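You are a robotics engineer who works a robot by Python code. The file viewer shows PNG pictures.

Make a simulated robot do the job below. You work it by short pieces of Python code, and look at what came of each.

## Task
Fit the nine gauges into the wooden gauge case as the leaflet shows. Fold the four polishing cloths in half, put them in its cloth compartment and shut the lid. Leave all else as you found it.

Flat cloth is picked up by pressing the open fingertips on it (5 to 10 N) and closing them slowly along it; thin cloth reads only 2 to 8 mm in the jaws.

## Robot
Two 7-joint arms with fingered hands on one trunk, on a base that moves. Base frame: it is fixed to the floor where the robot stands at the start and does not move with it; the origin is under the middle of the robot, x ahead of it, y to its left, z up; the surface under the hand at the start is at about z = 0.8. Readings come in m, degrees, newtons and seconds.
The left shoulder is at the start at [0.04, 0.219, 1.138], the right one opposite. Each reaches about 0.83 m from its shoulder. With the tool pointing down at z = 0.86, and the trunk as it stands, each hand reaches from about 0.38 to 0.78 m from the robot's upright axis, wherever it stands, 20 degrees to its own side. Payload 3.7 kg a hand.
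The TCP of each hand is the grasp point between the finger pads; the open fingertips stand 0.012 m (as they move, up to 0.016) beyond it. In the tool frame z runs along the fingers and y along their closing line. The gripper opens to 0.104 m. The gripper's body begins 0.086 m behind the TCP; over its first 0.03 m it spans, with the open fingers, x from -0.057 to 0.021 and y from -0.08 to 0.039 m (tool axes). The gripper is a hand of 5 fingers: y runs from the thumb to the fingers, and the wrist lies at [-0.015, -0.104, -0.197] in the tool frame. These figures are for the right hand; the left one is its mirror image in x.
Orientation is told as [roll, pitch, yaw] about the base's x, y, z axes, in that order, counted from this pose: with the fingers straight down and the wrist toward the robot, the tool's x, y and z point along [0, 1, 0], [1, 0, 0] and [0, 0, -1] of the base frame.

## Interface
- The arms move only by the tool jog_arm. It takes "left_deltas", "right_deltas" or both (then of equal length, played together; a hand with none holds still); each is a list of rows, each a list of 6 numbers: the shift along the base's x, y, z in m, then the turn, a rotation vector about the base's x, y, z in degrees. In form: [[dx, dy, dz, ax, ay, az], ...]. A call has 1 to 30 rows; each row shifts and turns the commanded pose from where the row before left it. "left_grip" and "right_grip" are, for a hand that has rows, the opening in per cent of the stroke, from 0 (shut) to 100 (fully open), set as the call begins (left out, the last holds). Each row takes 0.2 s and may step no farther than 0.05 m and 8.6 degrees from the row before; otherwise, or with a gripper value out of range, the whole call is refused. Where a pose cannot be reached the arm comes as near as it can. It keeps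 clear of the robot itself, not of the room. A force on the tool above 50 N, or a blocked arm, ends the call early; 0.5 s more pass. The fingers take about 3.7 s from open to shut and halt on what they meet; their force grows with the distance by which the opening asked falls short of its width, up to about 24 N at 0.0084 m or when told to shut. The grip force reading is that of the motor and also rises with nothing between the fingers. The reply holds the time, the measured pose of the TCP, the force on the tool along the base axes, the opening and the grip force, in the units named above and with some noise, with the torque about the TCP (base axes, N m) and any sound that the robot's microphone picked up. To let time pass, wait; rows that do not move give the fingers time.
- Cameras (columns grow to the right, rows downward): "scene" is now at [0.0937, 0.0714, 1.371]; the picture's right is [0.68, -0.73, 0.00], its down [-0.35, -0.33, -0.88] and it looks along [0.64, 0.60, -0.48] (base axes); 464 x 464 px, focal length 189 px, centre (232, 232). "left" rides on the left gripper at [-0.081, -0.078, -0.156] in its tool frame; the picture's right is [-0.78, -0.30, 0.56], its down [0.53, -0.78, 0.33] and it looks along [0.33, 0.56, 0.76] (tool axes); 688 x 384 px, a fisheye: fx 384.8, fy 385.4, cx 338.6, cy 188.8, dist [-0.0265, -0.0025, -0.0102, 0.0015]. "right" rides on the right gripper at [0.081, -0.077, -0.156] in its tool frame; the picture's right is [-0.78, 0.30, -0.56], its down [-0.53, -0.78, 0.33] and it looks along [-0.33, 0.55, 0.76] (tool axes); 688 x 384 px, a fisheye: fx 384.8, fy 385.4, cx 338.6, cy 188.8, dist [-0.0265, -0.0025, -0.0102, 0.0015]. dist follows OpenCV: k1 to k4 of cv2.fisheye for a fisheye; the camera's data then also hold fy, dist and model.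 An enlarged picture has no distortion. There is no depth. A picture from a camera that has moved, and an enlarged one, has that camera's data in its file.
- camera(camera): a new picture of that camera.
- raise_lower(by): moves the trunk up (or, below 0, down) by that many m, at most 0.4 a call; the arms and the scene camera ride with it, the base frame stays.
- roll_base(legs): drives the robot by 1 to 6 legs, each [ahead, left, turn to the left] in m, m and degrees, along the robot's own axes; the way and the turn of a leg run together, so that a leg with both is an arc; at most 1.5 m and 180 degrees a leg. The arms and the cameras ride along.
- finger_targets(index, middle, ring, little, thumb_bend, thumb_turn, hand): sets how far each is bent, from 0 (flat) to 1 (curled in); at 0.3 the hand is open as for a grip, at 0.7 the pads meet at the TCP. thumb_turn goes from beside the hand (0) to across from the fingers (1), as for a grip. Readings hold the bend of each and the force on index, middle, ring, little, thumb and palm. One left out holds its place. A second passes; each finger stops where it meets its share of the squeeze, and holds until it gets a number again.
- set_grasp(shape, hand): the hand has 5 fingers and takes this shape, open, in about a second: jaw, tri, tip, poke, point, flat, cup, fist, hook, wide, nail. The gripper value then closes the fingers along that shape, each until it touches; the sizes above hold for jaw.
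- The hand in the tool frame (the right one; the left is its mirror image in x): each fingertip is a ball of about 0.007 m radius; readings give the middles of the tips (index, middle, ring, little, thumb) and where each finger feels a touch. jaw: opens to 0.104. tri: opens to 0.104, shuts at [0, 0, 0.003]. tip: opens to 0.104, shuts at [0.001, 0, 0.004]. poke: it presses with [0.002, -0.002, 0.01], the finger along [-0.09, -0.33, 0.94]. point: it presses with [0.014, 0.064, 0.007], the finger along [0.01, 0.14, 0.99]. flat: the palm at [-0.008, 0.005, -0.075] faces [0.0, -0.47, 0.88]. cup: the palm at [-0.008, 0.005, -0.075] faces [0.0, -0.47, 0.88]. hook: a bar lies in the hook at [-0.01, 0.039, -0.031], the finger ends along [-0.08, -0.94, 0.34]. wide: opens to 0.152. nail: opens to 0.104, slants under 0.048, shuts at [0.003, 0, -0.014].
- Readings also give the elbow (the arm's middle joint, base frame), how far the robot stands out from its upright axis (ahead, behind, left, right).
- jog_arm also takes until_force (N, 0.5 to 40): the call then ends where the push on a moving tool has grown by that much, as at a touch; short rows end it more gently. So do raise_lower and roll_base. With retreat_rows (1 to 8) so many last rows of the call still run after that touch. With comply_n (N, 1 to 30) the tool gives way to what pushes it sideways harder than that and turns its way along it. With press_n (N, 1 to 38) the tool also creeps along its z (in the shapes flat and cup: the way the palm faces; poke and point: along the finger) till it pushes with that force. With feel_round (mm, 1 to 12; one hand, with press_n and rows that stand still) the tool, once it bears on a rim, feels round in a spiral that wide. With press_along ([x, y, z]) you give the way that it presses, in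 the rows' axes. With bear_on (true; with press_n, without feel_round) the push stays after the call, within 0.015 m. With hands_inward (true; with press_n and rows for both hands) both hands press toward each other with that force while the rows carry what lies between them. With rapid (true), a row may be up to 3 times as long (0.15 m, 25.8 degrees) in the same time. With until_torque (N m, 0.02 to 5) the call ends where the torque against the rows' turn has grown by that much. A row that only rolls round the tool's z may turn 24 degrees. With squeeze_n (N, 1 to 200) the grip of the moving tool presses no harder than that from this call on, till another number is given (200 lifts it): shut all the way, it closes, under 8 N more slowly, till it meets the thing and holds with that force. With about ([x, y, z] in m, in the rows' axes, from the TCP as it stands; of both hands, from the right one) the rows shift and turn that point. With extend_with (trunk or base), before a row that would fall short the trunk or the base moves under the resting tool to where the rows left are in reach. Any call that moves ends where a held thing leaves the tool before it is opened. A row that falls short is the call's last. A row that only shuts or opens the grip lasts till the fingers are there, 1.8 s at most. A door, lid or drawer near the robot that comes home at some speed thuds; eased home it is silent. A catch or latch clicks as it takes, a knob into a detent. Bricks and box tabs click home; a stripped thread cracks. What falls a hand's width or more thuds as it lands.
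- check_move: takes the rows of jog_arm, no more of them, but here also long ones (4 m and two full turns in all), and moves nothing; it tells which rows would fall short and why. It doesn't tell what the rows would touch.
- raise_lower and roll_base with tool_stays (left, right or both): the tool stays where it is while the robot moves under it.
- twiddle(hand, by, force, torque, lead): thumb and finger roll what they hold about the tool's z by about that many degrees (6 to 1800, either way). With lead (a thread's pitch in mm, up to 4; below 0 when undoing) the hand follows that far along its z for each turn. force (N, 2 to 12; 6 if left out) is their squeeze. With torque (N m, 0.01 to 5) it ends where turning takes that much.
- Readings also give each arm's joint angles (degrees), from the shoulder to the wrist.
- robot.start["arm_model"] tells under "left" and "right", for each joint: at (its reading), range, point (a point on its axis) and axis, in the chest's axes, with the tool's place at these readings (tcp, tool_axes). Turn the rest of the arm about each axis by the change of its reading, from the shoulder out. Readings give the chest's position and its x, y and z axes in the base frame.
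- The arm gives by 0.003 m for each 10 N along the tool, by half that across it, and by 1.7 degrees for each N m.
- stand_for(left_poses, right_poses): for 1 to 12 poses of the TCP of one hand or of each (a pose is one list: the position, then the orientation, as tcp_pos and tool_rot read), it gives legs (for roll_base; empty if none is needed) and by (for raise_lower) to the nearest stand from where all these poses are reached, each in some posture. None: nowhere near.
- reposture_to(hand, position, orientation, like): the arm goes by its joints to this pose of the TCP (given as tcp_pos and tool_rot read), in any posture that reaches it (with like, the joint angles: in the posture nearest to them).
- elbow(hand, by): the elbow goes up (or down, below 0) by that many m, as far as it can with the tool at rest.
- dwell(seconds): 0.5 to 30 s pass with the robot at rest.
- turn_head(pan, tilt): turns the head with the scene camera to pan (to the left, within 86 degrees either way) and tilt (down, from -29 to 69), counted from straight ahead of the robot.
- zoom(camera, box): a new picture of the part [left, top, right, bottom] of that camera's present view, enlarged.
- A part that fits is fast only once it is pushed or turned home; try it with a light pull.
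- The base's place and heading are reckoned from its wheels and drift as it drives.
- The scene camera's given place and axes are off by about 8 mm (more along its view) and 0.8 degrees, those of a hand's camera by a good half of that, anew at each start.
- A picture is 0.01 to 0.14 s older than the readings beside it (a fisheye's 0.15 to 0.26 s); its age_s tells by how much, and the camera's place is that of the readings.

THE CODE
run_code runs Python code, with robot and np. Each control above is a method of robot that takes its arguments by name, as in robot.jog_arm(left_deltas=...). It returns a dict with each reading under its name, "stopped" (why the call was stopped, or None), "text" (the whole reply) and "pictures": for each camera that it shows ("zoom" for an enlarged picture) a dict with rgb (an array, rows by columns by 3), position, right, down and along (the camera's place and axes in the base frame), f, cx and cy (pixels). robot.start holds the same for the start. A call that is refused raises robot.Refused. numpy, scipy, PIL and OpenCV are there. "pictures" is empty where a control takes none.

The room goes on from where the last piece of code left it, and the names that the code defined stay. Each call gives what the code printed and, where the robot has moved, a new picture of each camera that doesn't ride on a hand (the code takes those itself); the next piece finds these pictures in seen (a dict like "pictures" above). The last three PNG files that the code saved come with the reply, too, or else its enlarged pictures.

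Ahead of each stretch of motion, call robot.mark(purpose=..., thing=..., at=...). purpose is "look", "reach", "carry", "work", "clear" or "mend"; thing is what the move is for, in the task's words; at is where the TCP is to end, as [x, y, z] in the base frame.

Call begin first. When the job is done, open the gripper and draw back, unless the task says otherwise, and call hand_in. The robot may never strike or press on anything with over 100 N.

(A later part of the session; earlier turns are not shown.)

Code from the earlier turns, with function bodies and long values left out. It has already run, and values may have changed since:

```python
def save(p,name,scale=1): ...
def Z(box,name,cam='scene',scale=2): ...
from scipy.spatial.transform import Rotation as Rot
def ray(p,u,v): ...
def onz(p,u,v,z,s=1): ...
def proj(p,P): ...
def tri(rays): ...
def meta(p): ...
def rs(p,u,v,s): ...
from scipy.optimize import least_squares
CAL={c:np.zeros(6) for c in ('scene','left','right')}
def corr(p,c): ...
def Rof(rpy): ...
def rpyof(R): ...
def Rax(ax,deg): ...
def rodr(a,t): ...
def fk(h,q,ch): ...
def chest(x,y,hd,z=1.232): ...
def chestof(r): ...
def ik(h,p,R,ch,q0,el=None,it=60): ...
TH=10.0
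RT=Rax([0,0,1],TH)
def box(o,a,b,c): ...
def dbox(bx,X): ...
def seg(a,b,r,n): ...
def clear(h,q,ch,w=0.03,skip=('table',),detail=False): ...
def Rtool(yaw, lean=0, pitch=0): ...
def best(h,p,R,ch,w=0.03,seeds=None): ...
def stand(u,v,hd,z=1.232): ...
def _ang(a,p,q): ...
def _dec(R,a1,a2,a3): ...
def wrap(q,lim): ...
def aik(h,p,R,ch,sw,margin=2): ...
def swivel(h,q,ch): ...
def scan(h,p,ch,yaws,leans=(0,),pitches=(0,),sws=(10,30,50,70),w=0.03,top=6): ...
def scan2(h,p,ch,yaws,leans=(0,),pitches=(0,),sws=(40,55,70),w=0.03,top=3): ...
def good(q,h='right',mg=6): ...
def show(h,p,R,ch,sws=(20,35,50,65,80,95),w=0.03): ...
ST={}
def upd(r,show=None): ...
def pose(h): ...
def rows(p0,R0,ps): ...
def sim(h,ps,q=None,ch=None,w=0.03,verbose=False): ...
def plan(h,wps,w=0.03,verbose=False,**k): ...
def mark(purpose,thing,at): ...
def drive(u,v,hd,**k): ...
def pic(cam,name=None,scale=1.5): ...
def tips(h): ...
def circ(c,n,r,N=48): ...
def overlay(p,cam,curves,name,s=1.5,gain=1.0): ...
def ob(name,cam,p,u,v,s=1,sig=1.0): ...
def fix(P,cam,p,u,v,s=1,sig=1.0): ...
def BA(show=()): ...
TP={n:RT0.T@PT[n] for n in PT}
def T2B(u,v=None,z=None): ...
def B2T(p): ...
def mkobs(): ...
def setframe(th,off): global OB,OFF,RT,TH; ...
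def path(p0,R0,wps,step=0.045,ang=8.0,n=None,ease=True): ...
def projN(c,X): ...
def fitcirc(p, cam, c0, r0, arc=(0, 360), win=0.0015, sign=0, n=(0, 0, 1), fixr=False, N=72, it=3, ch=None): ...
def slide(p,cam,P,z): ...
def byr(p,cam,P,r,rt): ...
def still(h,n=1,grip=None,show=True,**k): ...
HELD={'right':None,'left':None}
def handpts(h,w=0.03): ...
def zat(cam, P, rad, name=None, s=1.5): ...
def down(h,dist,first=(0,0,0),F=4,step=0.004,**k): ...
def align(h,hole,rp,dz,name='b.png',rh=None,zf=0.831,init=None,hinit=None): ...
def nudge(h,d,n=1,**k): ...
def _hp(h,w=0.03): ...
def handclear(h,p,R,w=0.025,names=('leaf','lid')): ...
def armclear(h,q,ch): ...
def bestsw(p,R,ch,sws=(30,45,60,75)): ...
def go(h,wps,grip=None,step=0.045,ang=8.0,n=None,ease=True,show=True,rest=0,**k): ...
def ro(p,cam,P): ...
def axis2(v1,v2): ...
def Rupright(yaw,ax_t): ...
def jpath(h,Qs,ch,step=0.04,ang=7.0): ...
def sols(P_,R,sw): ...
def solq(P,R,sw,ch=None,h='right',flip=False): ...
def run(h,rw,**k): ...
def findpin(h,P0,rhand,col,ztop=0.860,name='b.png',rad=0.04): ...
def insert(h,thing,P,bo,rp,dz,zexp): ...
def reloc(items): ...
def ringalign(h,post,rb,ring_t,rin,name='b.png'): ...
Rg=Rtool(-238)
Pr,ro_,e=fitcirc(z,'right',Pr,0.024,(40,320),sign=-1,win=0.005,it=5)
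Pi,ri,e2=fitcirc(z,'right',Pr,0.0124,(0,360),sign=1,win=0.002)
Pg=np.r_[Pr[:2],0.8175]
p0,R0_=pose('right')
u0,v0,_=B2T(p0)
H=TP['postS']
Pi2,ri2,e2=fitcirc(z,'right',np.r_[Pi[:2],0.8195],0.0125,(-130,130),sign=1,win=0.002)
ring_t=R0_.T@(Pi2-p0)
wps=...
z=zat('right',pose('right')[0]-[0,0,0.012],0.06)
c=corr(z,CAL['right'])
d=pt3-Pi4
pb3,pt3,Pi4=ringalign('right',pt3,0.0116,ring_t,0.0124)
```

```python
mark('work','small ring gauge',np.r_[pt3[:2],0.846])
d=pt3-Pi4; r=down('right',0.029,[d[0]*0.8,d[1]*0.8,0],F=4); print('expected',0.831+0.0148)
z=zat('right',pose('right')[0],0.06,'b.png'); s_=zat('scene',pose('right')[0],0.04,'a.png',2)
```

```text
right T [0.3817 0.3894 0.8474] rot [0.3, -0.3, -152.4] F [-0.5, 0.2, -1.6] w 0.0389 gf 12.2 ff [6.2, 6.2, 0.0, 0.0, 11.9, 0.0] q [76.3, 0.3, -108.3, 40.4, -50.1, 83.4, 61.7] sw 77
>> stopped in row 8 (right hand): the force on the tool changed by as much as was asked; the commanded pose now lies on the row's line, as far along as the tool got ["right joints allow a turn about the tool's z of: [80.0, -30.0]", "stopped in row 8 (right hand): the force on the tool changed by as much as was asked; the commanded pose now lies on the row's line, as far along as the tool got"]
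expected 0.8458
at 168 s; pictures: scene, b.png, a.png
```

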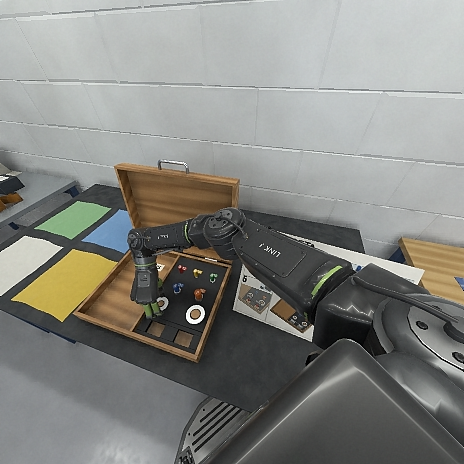

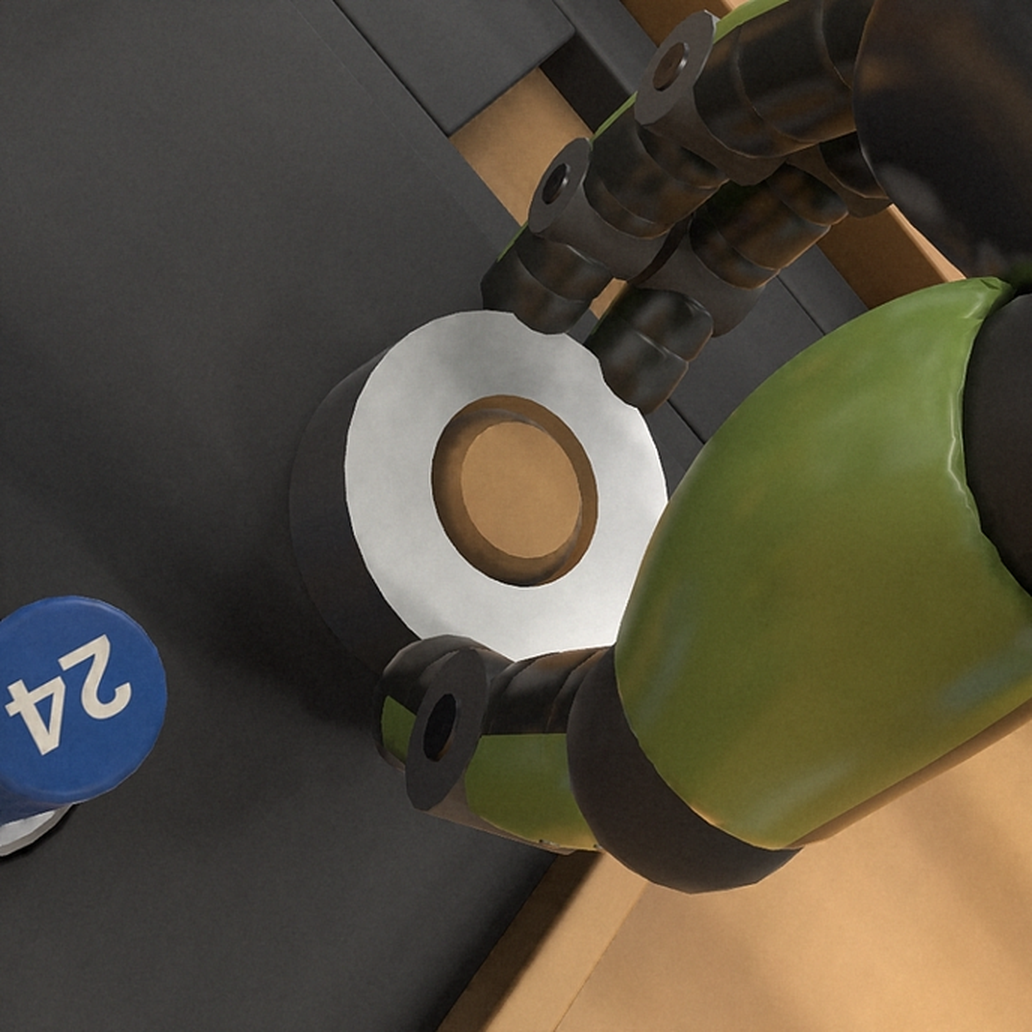

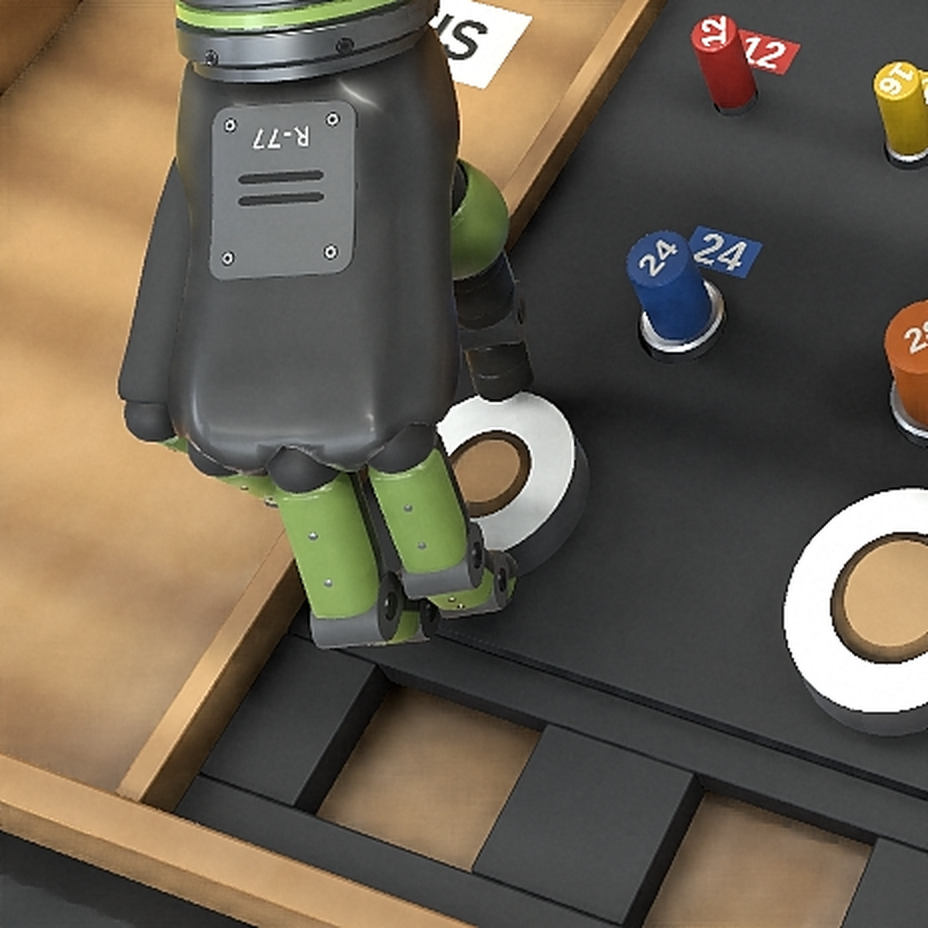

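```python
mark('clear','small ring gauge',pose('right')[0]+[0,0,0.05])
still('right',1,grip=52,show=False); HELD['right']=None
p0,R0_=pose('right'); u0,v0,_=B2T(p0); Q_=np.array([0.747,0.152,0.84])
wps=[(T2B(u0,v0,0.89),R0_),(T2B(0.40,0.33,0.99),Rtool(190)),(T2B(0.48,0.19,1.10),Rtool(150)),(T2B(0.62,0.075,1.13),Rtool(120)),(T2B(0.745,0.11,1.05),Rtool(102)),(T2B(Q_[0],Q_[1],0.94),Rtool(98)),(T2B(Q_[0],Q_[1],0.885),Rtool(98))]
rw=plan('right',wps,w=0.054)
ps=path(p0,R0_,wps); q=np.array(ST['right_joint angles']); cl=[]
for p_,R_ in ps: q,e=ik('right',p_,R_,chestof(ST),q,it=15); cl.append(clear('right',q,chestof(ST),0.054)[0])
if min(cl)>0.03:
    mark('reach','rear V-block',T2B(Q_[0],Q_[1],0.836))
    go('right',wps,rest=2)
    z=zat('right',T2B(Q_[0],Q_[1],0.83),0.055,'b.png')
```

```text
>> None ["right joints allow a turn about the tool's z of: [80.0, -30.0]"]
sim worst (np.float64(0.042), 'leaf/hand', 11) err 0.0001 end q [  84.   62. -114.   62.  -37.   45.  105.] sw 65 rows 22
every row is in reach
right T [0.7464 0.1516 0.8851] rot [0.0, -0.3, 105.9] F [0.0, -0.5, 0.0] w 0.0541 gf 0.0 ff [0.0, 0.1, 0.0, 0.0, 0.0, 0.0] q [83.6, 62.3, -112.9, 62.6, -37.8, 45.5, 104.6] sw 66
>> None ["right joints allow a turn about the tool's z of: [30.0, -40.0]"]
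at 174 s; pictures: scene, b.png
```

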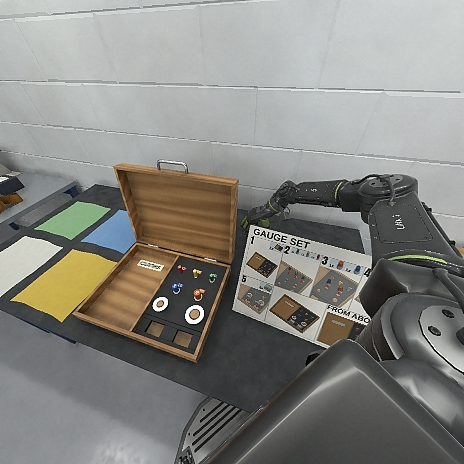

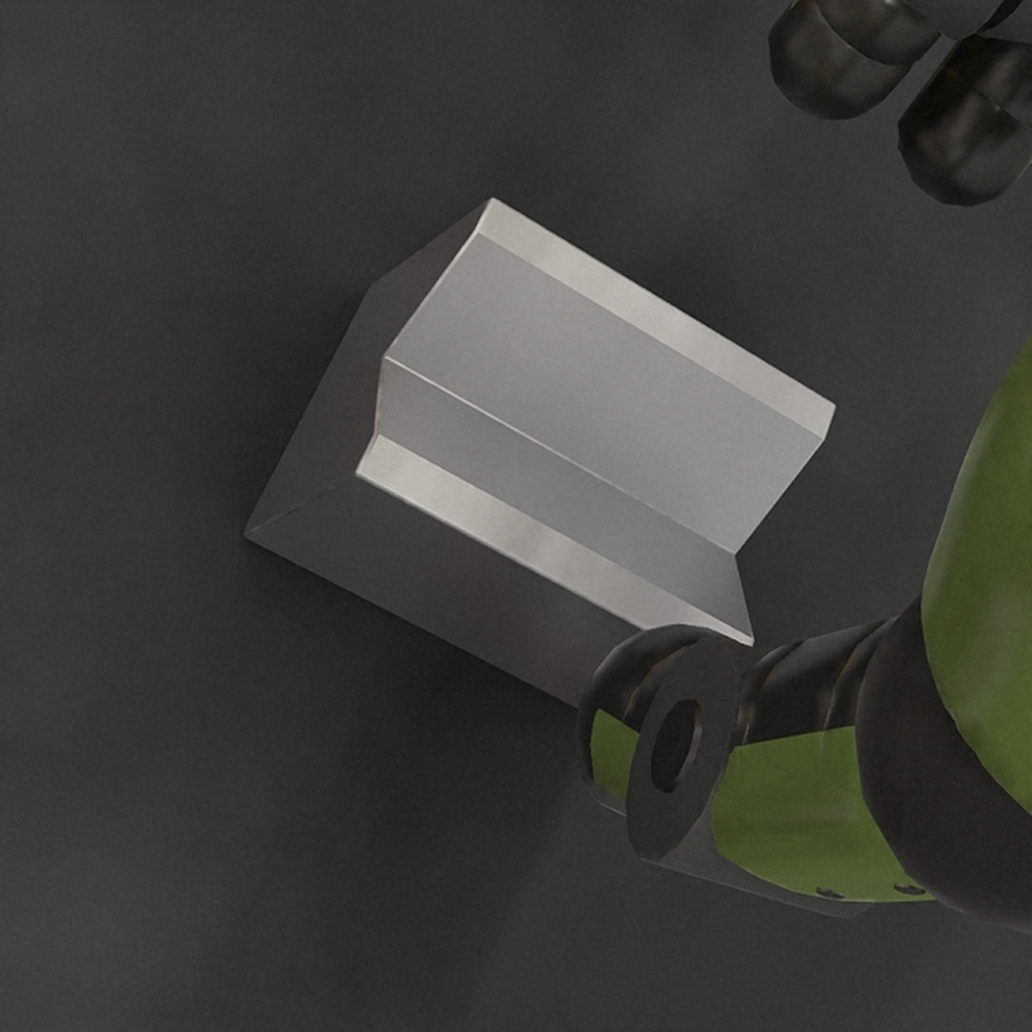

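```python
VB=dict(L=0.05,W=0.035,H=0.035)
def vcorn(sx,sy,top,L,W,H): return np.array([sx*L/2,sy*W/2,H if top else 0])
def fitbox(views,P0,yaw0,free=(),tilt=False):
    # box frame: x long, y across (closing line), z up; origin at bottom centre
    def model(x):
        d=dict(VB); 
        for i,k in enumerate(free): d[k]=x[6+i]
        R=Rot.from_rotvec([x[4],x[5],0]).as_matrix()@Rax([0,0,1],x[3]); return d,R
    def f(x):
        d,R=model(x);res=[]
        for p,cam,s,pts in views:
            c=corr(p,CAL[cam])
            for (sx,sy,top),(u,v) in pts: res+=list((proj(c,x[:3]+R@vcorn(sx,sy,top,**d))+.5)*s-.5-[u,v])
        return np.r_[res,x[4:6]*(30 if tilt else 1e4)]
    s=least_squares(f,np.r_[P0,yaw0,0,0,[VB[k] for k in free]],x_scale=np.r_[[.001]*3,1,.01,.01,[.001]*len(free)]); d,R=model(s.x)
    print('box bottom',B2T(s.x[:3]),'long axis vs u',round(s.x[3]-TH,2),'tilt',np.degrees(s.x[4:6]).round(2),{k:round(v,4) for k,v in d.items()},'res',np.abs(s.fun).max().round(1)); return s.x[:3],R,d
pts=[((-1,1,1),(491,198)),((1,1,1),(836,406)),((-1,-1,1),(355,473)),((-1,1,0),(372,284)),((-1,-1,0),(244,536))]
Pb,Rb,d=fitbox([(z,'right',1.5,pts)],T2B(0.747,0.152,0.805),TH+8,free=('W','H'))
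c=corr(z,CAL['right']); print('groove depth guess',[ (zz,(Rb.T@(onz(c,384,357,zz,1.5)-Pb)).round(4)) for zz in (Pb[2]+0.021,Pb[2]+0.023)])
```

```text
box bottom [0.7471 0.1544 0.8049] long axis vs u 8.61 tilt [-0. -0.] {'L': 0.05, 'W': np.float64(0.0355), 'H': np.float64(0.0366)} res 1.2
groove depth guess [(np.float64(0.8258859604914944), array([-0.0243,  0.0013,  0.021 ])), (np.float64(0.8278859604914944), array([-0.0247,  0.0005,  0.023 ]))]
at 174 s; pictures: none, as the robot has not moved
```

```python
VB.update(W=0.0352,H=0.0363)
yb=np.degrees(np.arctan2(Rb[1,0],Rb[0,0]))-TH; Rg=Rtool(yb+90); Pg=np.r_[Pb[:2],0.838]+0.0005*Rg[:,1]
go('right',[(Pg,Rg)],step=0.025,grip=48)
print(armclear('right',ST['right_joint angles'],chestof(ST)))
r=still('right',4,grip=0,squeeze_n=20); print(ST['right_fingertips'],ST['right_touch'])
zg=pose('right')[0][2]; HELD['right']=([0,0,0.012],0.036)
p0,R0_=pose('right'); u0,v0,_=B2T(p0); TP['pkL']=np.array([0.3187,0.3728,0.825]); TP['pkR']=np.array([0.3181,0.2783,0.825]); H=TP['pkL']
wps=[(T2B(u0,v0,0.88),Rg),(T2B(0.745,0.12,1.04),Rtool(102)),(T2B(0.62,0.08,1.16),Rtool(120)),(T2B(0.47,0.19,1.12),Rtool(150)),(T2B(H[0]+0.015,H[1]-0.03,0.96),Rtool(178)),(T2B(H[0],H[1],0.885),Rtool(180))]
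rw=plan('right',wps,w=0.036,verbose=True)
z=zat('right',p0-[0,0,0.01],0.055,'b.png')
```

```text
right T [0.7476 0.1545 0.8386] rot [-0.1, 0.2, 105.9] F [-0.5, 0.0, 0.3] w 0.0488 gf 0.1 ff [0.1, 0.0, 0.1, 0.0, 0.0, 0.0] q [75.5, 57.8, -110.1, 55.6, -33.5, 43.9, 98.4] sw 64
>> None ["right joints allow a turn about the tool's z of: [30.0, -30.0]"]
0.05666700131021916
right T [0.7476 0.1547 0.8384] rot [-0.1, 0.2, 105.8] F [-0.1, 1.0, -0.1] w 0.029 gf 20.1 ff [10.6, 9.7, 0.0, 0.0, 19.0, 0.0] q [75.5, 57.9, -110.1, 55.7, -33.5, 43.8, 98.5] sw 64
>> None ["right joints allow a turn about the tool's z of: [30.0, -30.0]"]
[[0.0086, 0.0219, 0.0039], [-0.0072, 0.0219, 0.0049], [-0.0238, -0.006, -0.0638], [-0.0359, -0.0065, -0.0688], [-0.0006, -0.0225, 0.0029]] [[0.0082, 0.0181, 0.0034], [-0.0081, 0.0171, 0.0036], None, None, [0.0004, -0.018, 0.0035]]
0 [0.7476 0.1547 0.8629] [  80.   60. -112.   59.  -36.   45.  102.] 65 0.066 leaf/hand 0.0
1 [0.7475 0.1529 0.9075] [  87.   63. -114.   64.  -40.   48.  107.] 68 0.059 leaf/hand 0.0
2 [0.7471 0.1449 0.9514] [  94.   66. -115.   68.  -44.   52.  111.] 71 0.062 lid/hand 0.0
3 [0.7463 0.1333 0.9945] [ 101.   69. -115.   71.  -47.   58.  115.] 76 0.063 lid/hand 0.0
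4 [0.7451 0.1207 1.0373] [ 107.   71. -114.   72.  -50.   64.  117.] 80 0.066 lid/hand 0.0
5 [0.7317 0.1087 1.0775] [ 113.   73. -113.   74.  -51.   72.  117.] 85 0.067 lid/hand 0.0
6 [0.7049 0.0974 1.1113] [ 118.   76. -112.   80.  -53.   77.  120.] 91 0.069 lid/hand 0.0
7 [0.6717 0.0875 1.1393] [ 123.   79. -110.   87.  -54.   82.  123.] 96 0.063 leaf/hand 0.0
8 [0.6322 0.0806 1.1584] [ 126.   82. -108.   94.  -54.   85.  127.] 99 0.052 leaf/hand 0.0
9 [0.5915 0.0873 1.1579] [ 126.   82. -108.  101.  -51.   85.  126.] 99 0.04 leaf/hand 0.0
10 [0.5546 0.1111 1.1506] [ 125.   79. -108.  106.  -49.   82.  126.] 96 0.042 leaf/hand 0.0
11 [0.5219 0.1398 1.1409] [ 123.   74. -109.  109.  -47.   77.  124.] 91 0.057 leaf/hand 0.0
12 [0.491  0.1699 1.1293] [ 120.   67. -109.  110.  -46.   73.  122.] 87 0.08 leaf/hand 0.0
13 [0.4604 0.1989 1.115 ] [ 117.   60. -109.  110.  -45.   69.  120.] 83 0.106 leaf/hand 0.0
14 [0.4315 0.2268 1.0955] [ 113.   53. -109.  110.  -45.   65.  119.] 79 0.131 leaf/hand 0.0
15 [0.4052 0.254  1.072 ] [ 109.   45. -109.  108.  -46.   62.  117.] 77 0.13 lid/arm 0.0
16 [0.3812 0.2803 1.045 ] [ 105.   38. -109.  104.  -46.   59.  114.] 75 0.126 lid/arm 0.0
17 [0.36   0.3056 1.015 ] [ 101.   31. -109.   99.  -47.   58.  110.] 74 0.12 lid/arm 0.0
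18 [0.3422 0.3295 0.9818] [  96.   24. -109.   92.  -48.   59.  105.] 75 0.115 lid/arm 0.0
19 [0.3292 0.3506 0.9448] [  91.   18. -109.   84.  -49.   59.  100.] 75 0.112 lid/arm 0.0
20 [0.3211 0.3666 0.904 ] [  86.   13. -110.   77.  -50.   59.   96.] 76 0.101 leaf/arm 0.0
21 [0.3187 0.3728 0.885 ] [  83.   11. -110.   73.  -50.   59.   94.] 76 0.094 leaf/arm 0.0
sim worst (np.float64(0.04), 'leaf/hand', 9) err 0.0 end q [  83.   11. -110.   73.  -50.   59.   94.] sw 76 rows 22
every row is in reach
at 177 s; pictures: scene, b.png
```

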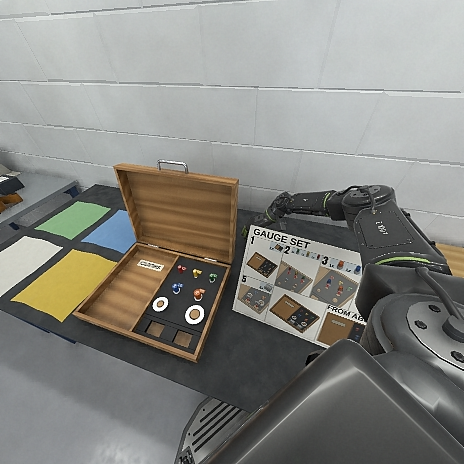

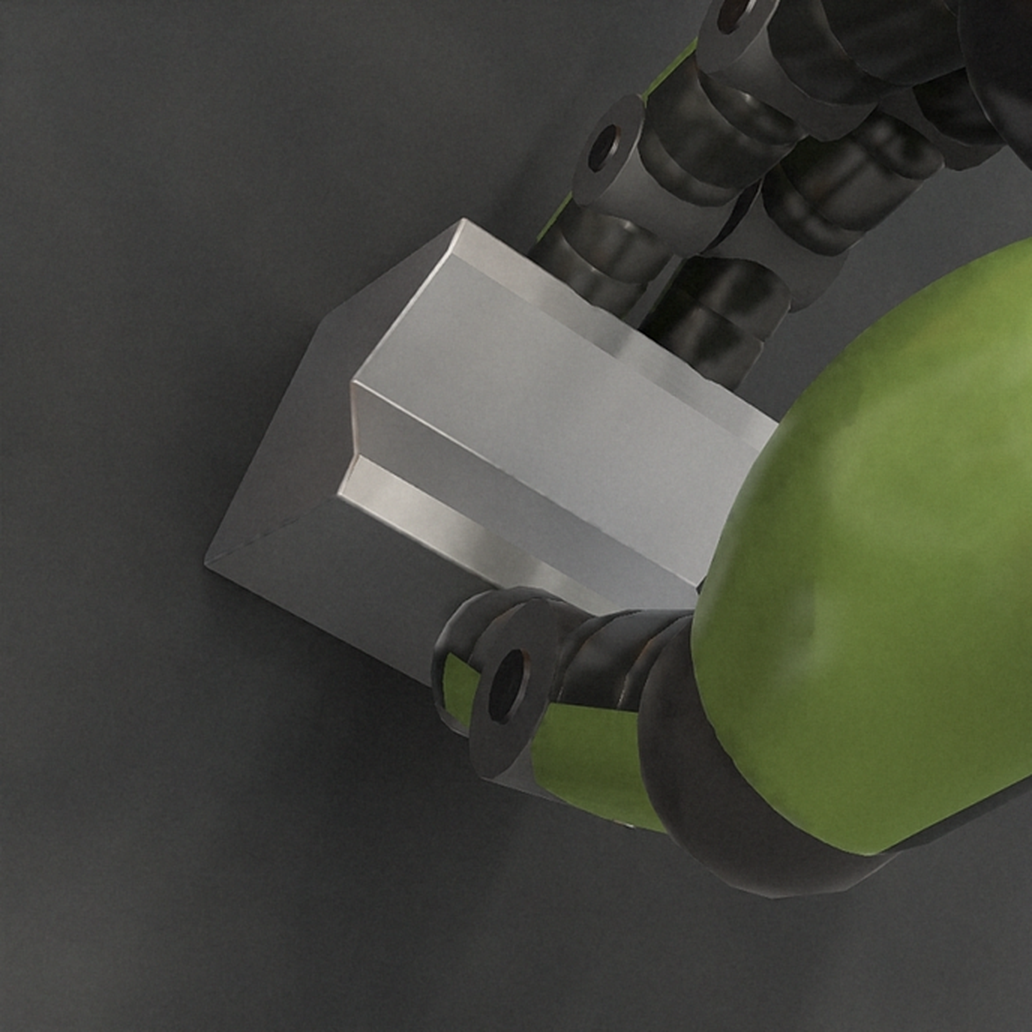

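```python
Pb,Rb,d=fitbox([(z,'right',1.5,[((-1,1,1),(463,218)),((-1,-1,1),(337,494)),((-1,1,0),(322,318)),((-1,-1,0),(205,565))])],Pb,TH+8.6)
print('in tool',R0_.T@(Pb-p0))
mark('carry','rear V-block',T2B(H[0],H[1],0.847))
go('right',wps,step=0.04,rest=2)
z=zat('right',pose('right')[0]-[0,0,0.035],0.065,'b.png'); s_=zat('scene',pose('right')[0]-[0,0,.03],0.04,'a.png',2)
```

```text
box bottom [0.7468 0.1528 0.8061] long axis vs u 8.63 tilt [-0. -0.] {'L': 0.05, 'W': 0.0352, 'H': 0.0363} res 2.2
in tool [ 0.0011 -0.0017  0.0323]
right T [0.3186 0.3734 0.8848] rot [-0.2, 0.0, -172.2] F [0.0, -0.1, -4.4] w 0.0284 gf 20.0 ff [10.3, 8.9, 0.0, 0.1, 19.1, 0.0] q [82.5, 12.2, -108.3, 74.1, -51.8, 59.5, 94.4] sw 78
>> None ["right joints allow a turn about the tool's z of: [50.0, -320.0]"]
at 183 s; pictures: scene, b.png, a.png
```

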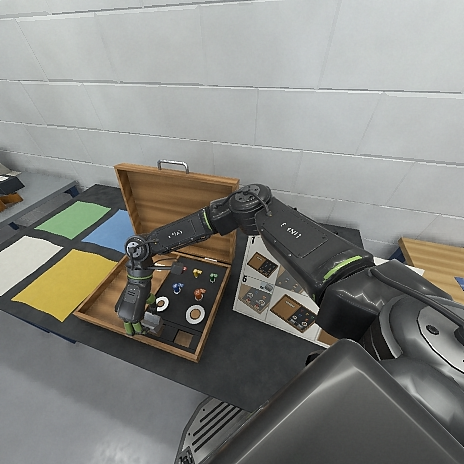

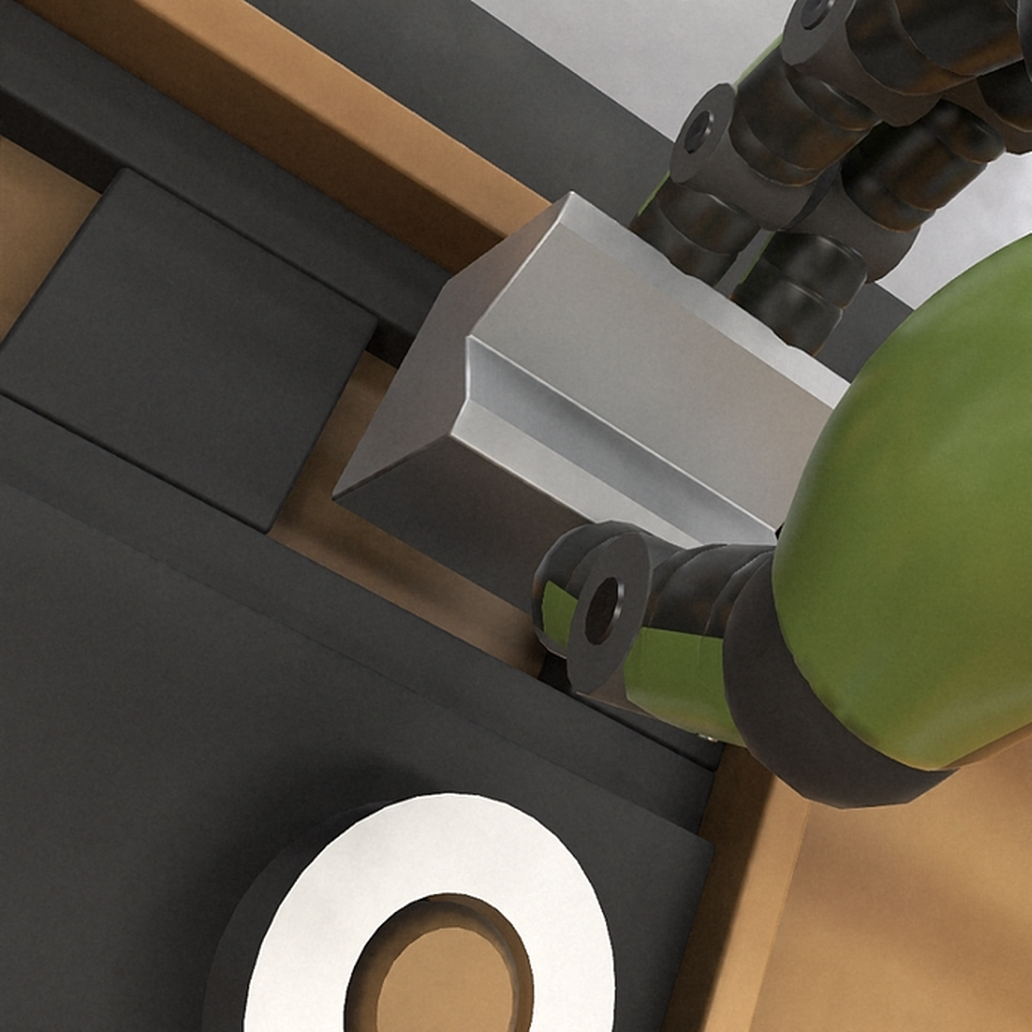

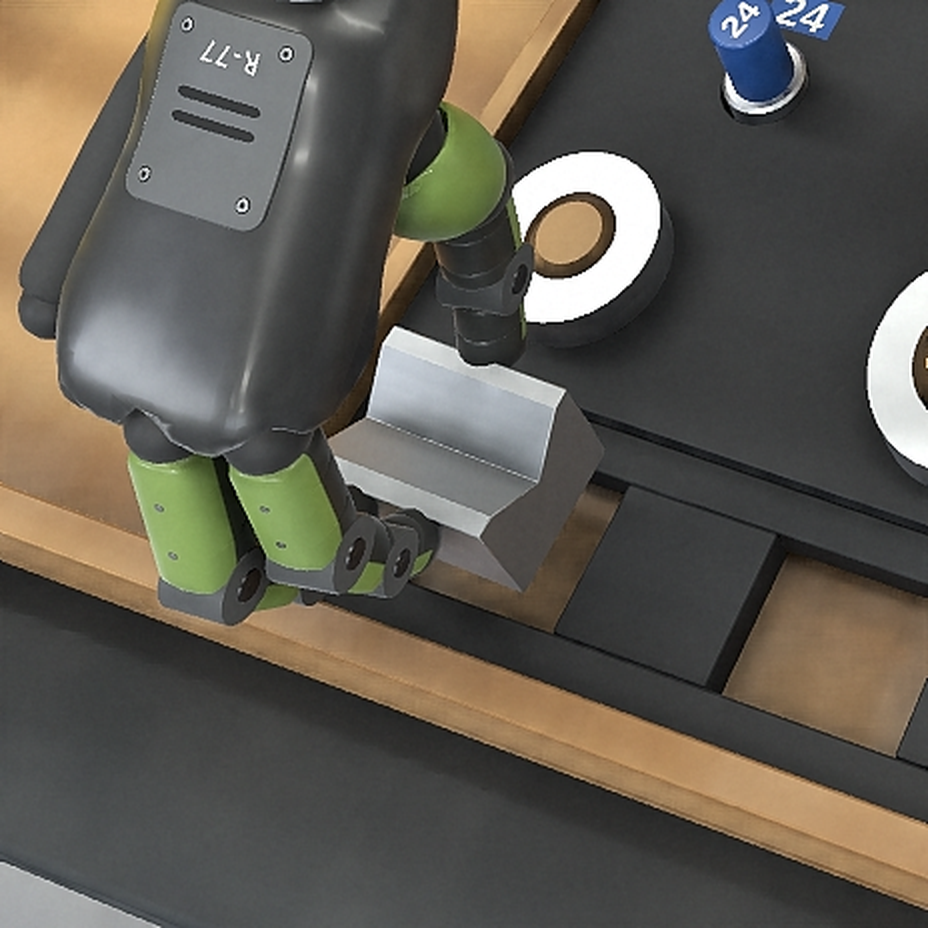

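```python
PK=dict(L=0.0518,W=0.0370,gap=0.0945)
def fitboth(views,B0,K0,yaw0,sgn):
    # x: block(6) pocket(x,y,z,yaw) scene shift(3); pocket points (k,sx,sy): k pockets along x
    def f(x):
        R=Rot.from_rotvec([x[4],x[5],0]).as_matrix()@Rax([0,0,1],x[3]); Rk=Rax([0,0,1],x[9]); res=[]
        for p,cam,s,bp,kp in views:
            c=corr(p,CAL[cam]); o=x[10:13] if cam=='scene' else 0
            for (sx,sy,top),(u,v) in bp: res+=list(((proj(c,o+x[:3]+R@vcorn(sx,sy,top,**VB))+.5)*s-.5-[u,v])/1.5)
            for (k,sx,sy),(u,v) in kp: res+=list(((proj(c,o+x[6:9]+Rk@np.array([k*PK['gap']+sx*PK['L']/2,sy*PK['W']/2,0]))+.5)*s-.5-[u,v])/2)
        return np.r_[res,x[10:13]/0.004,(x[8]-0.825)/0.002,(x[2]-B0[2])/0.002]
    s=least_squares(f,np.r_[B0,yaw0,0,0,K0,yaw0,0,0,0],x_scale=np.r_[[.001]*3,1,.01,.01,[.001]*3,1,[.001]*3]); x=s.x
    print('block',B2T(x[:3]),round(x[3]-TH,2),'tilt',np.degrees(x[4:6]).round(2),'pocket',B2T(x[6:9]),round(x[9]-TH,2),'move',RT.T@(x[6:9]-x[:3]),'res',np.abs(s.fun).max().round(1),'scene',x[10:13])
    return x[:3],Rot.from_rotvec([x[4],x[5],0]).as_matrix()@Rax([0,0,1],x[3]),x[6:9],Rax([0,0,1],x[9])
p,R=pose('right')
Bp,BR,Kp,KR=fitboth([(z,'right',1.5,[((-1,1,1),(570,191)),((-1,-1,1),(451,434)),((-1,1,0),(442,288)),((-1,-1,0),(332,497))],[((0,-1,1),(379,317)),((0,-1,-1),(269,533)),((0,1,-1),(541,679)),((-1,1,1),(121,167))]),
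 (s_,'scene',2,[((-1,-1,1),(565,388)),((1,-1,1),(393,325)),((-1,1,1),(481,539)),((-1,1,0),(523,591)),((-1,-1,0),(605,451))],[((0,-1,1),(555,632)),((0,-1,-1),(626,486)),((-1,1,-1),(780,534)),((-1,1,1),(706,689))])],p-[0,0,0.0328],T2B(H),TH+90,1)
```

```text
block [0.3197 0.3723 0.848 ] 88.39 tilt [ 0.05 -0.47] pocket [0.3177 0.3721 0.8217] 89.94 move [-0.002  -0.0002 -0.0263] res 7.9 scene [-0.0015 -0.0006  0.0007]
at 183 s; pictures: none, as the robot has not moved
```

```python
def boxcurves(Bp,BR):
    g=lambda a:Bp+BR@vcorn(*a,**VB); o=[]
    for t in (0,1): o.append(('red',[g((a,b,t)) for a,b in ((-1,-1),(1,-1),(1,1),(-1,1),(-1,-1))]))
    return o
def pkcurves(Kp,KR,ks=(0,-1)): return [('cyan',[Kp+KR@np.array([k*PK['gap']+a*PK['L']/2,b*PK['W']/2,0]) for a,b in ((-1,-1),(1,-1),(1,1),(-1,1),(-1,-1))]) for k in ks]
overlay(z,'right',boxcurves(Bp,BR)+pkcurves(Kp,KR),'b.png',gain=1.8)
o=np.array([-0.0015,-0.0006,0.0007]); overlay(s_,'scene',boxcurves(Bp+o,BR)+pkcurves(Kp+o,KR),'a.png',2,gain=1.5)
```

```text
at 183 s; pictures: b.png, a.png
```

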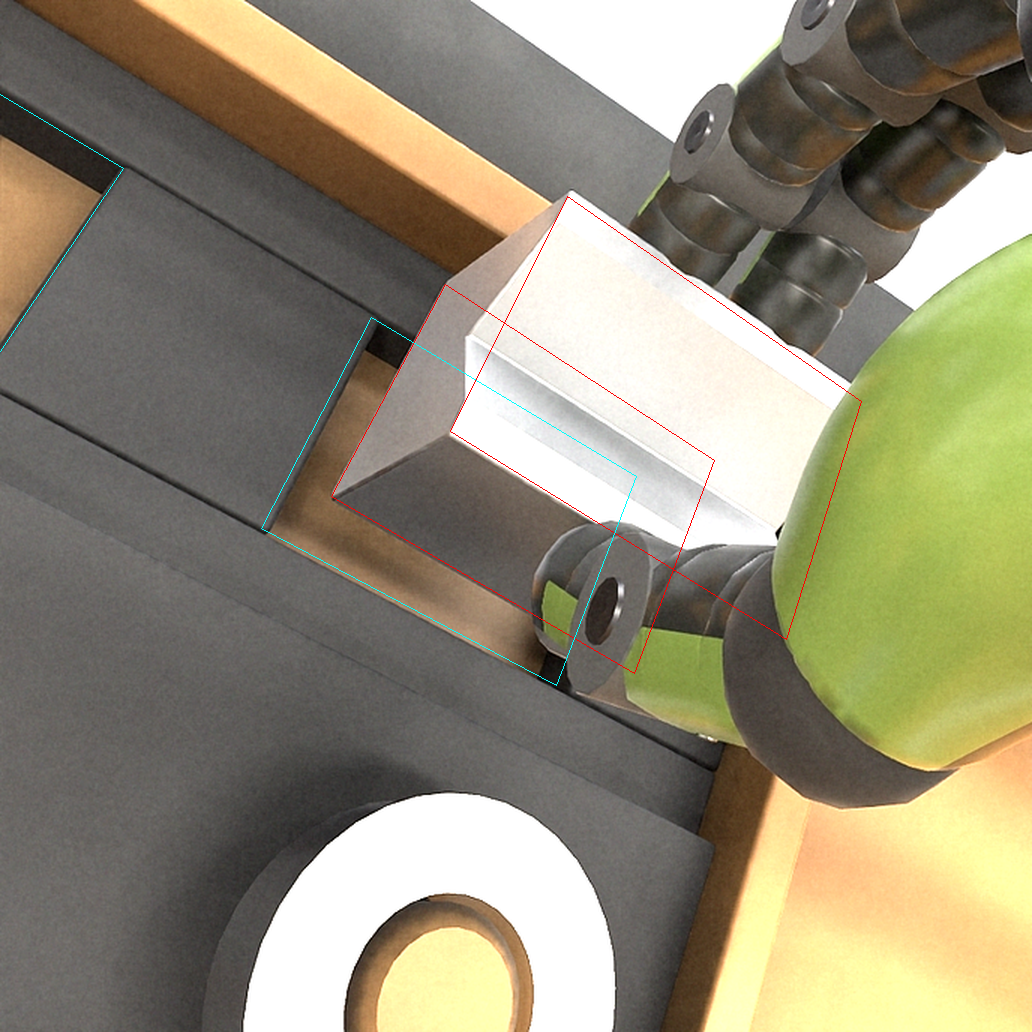

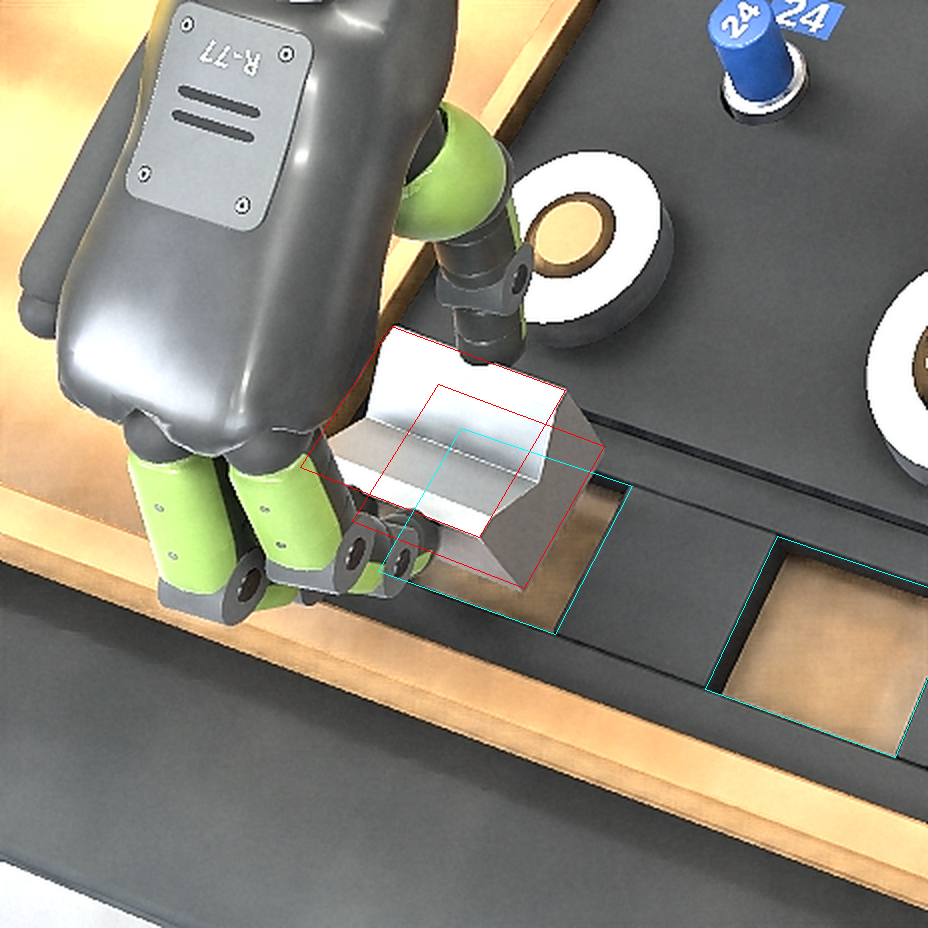

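```python
PK['gap']=0.0952
Bp,BR,Kp,KR=fitboth([(z,'right',1.5,[((-1,1,1),(570,191)),((-1,-1,1),(451,434)),((-1,1,0),(442,288)),((-1,-1,0),(332,497))],[((0,-1,1),(379,317)),((0,-1,-1),(269,533)),((-1,1,1),(121,167))]),
 (s_,'scene',2,[((-1,-1,1),(565,388)),((1,-1,1),(393,325)),((-1,1,1),(481,539)),((-1,1,0),(523,591)),((-1,-1,0),(605,451))],[((0,-1,1),(555,632)),((0,-1,-1),(626,486)),((-1,1,-1),(780,534)),((-1,1,1),(706,689)),((-1,-1,1),(896,755))])],p-[0,0,0.0328],T2B(H),TH+90,1)
p,R=pose('right'); dR=KR@BR.T; blk_t=R.T@(Bp-p); Rn=dR@R
go('right',[(Kp+[0,0,0.006]-Rn@blk_t,Rn)],step=0.012,rest=2)
z=zat('right',pose('right')[0]-[0,0,0.035]+RT@[0.008,-0.02,0],0.04,'b.png'); s_=zat('scene',pose('right')[0]-[0,0,.03],0.04,'a.png',2)
```

```text
block [0.3209 0.3718 0.8505] 88.34 tilt [ 0.19 -0.47] pocket [0.3187 0.3725 0.8251] 90.34 move [-0.0022  0.0007 -0.0254] res 2.9 scene [-0.0032 -0.0014  0.0003]
right T [0.317  0.3741 0.866 ] rot [0.2, -0.4, -169.8] F [0.0, 0.2, -4.9] w 0.0277 gf 19.7 ff [9.3, 9.0, 0.0, 0.0, 18.4, 0.0] q [79.9, 10.3, -108.3, 70.0, -51.8, 61.3, 90.5] sw 79
>> None ["right joints allow a turn about the tool's z of: [50.0, -320.0]"]
at 184 s; pictures: scene, b.png, a.png
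```

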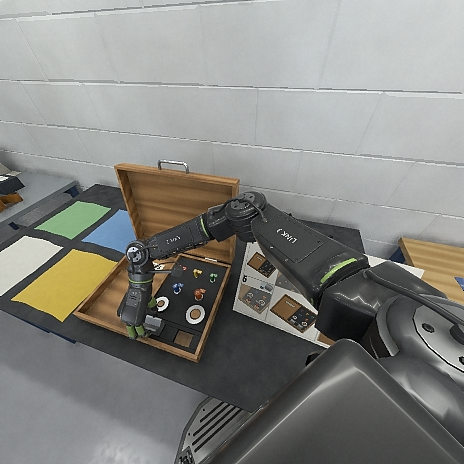

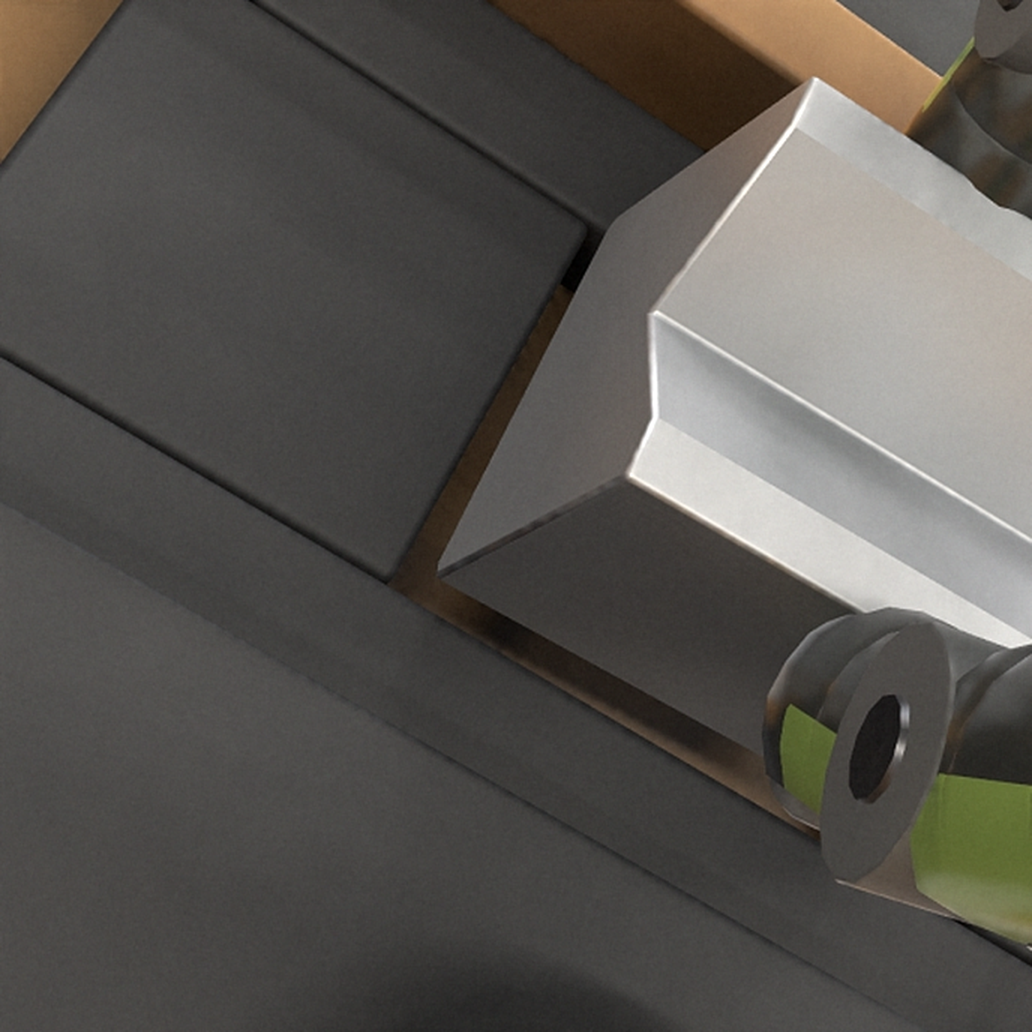

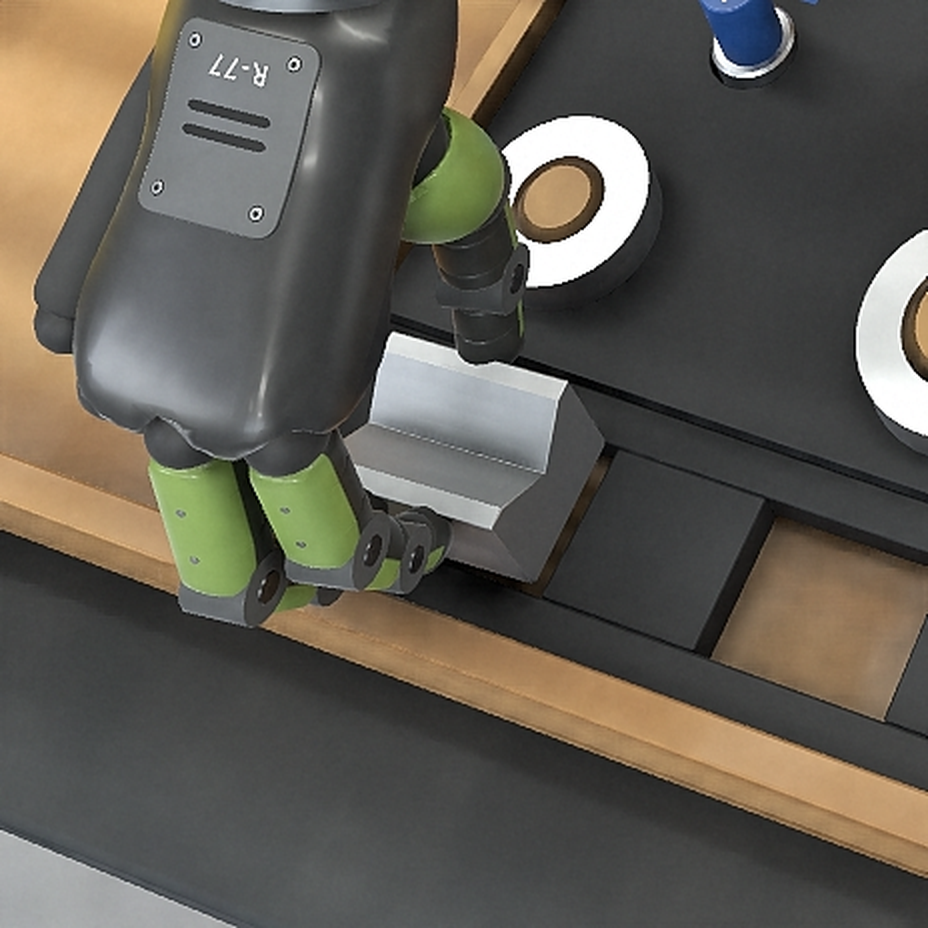

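```python
import inspect
print(pose('right'))
```

```text
(array([0.2695, 0.422 , 0.866 ]), array([[ 0.1771, -0.9842, -0.0063],
       [-0.9842, -0.1771, -0.0047],
       [ 0.0035,  0.007 , -1.    ]]))
at 184 s; pictures: none, as the robot has not moved
```

```python
P,R=pose('right')
z=zat('right',P+[0,0,-0.025],0.06,'a.png',1.5)
s_=zat('scene',P+[0,0,-0.025],0.07,'b.png',2)
print(z['rgb'].shape,s_['rgb'].shape)
print(ST)
```

```text
(688, 688, 3) (464, 464, 3)
{'stopped': None, 'time_s': 183.7, 'left_tcp_pos': [-0.0946, 0.5433, 1.2483], 'left_tool_rot': [0.2, -0.2, 57.1], 'left_wrist_force': [-0.1, 0.1, 0.1], 'left_torque': [-0.02, 0.01, -0.02], 'left_width': 0.1036, 'left_grasp_force': 0.2, 'left_shape': 'jaw', 'left_bend': [0.3, 0.3, 0.3, 0.3, 0.3, 0.97], 'left_finger forces': [0.0, 0.0, 0.0, 0.0, 0.1, 0.0], 'left_fingertips': [[-0.0059, 0.0582, 0.0033], [0.0109, 0.0595, 0.0041], [0.0277, 0.0601, -0.0005], [0.043, 0.0567, -0.0184], [0.0003, -0.0591, 0.0024]], 'left_joint angles': [53.9, 111.0, -17.5, 120.4, 107.4, -80.3, 22.5], 'left_elbow': [-0.3749, 0.304, 1.3159], 'right_tcp_pos': [0.2695, 0.422, 0.866], 'right_tool_rot': [0.2, -0.4, -169.8], 'right_wrist_force': [0.0, 0.2, -4.9], 'right_torque': [-0.03, 0.01, 0.01], 'right_width': 0.0277, 'right_grasp_force': 19.7, 'right_shape': 'tri', 'right_bend': [0.58, 0.59, 1.0, 1.0, 0.58, 1.0], 'right_finger forces': [9.3, 9.0, 0.0, 0.0, 18.4, 0.0], 'right_fingertips': [[0.0086, 0.0219, 0.0039], [-0.0072, 0.0219, 0.0049], [-0.0249, -0.0042, -0.0657], [-0.0364, -0.0049, -0.0713], [0.0007, -0.0233, 0.003]], 'right_joint angles': [79.9, 10.3, -108.3, 70.0, -51.8, 61.3, 90.5], 'right_elbow': [0.4852, 0.2061, 1.175], 'trunk travel left (down, up)': [-0.474, -0.003], 'robot x, y, heading': [0.0782, 0.0509, 57.3], 'stands out':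 [0.56, 0.28, 0.59, 0.33], 'chest position': [0.0784, 0.0566, 1.2361], 'chest axes': [[0.5443, 0.8389, -0.0021], [-0.8389, 0.5443, -0.002], [-0.0005, 0.0028, 1.0]], 'head pan, tilt': [-33.0, 44.9], "right joints allow a turn about the tool's z of": [50.0, -320.0], 'cut short': 'leg 1', 'left_mean force': [0.02, 0.14, 0.17], 'right_mean force': [0.06, -0.01, -4.53], 'right_touch': [[0.0095, 0.0173, 0.0043], [-0.0084, 0.0183, 0.0042], None, None, [0.0008, -0.0186, 0.0031]], 'stopped in row 8 (right hand)': "the force on the tool changed by as much as was asked; the commanded pose now lies on the row's line, as far along as the tool got"}
at 184 s; pictures: a.png, b.png
```

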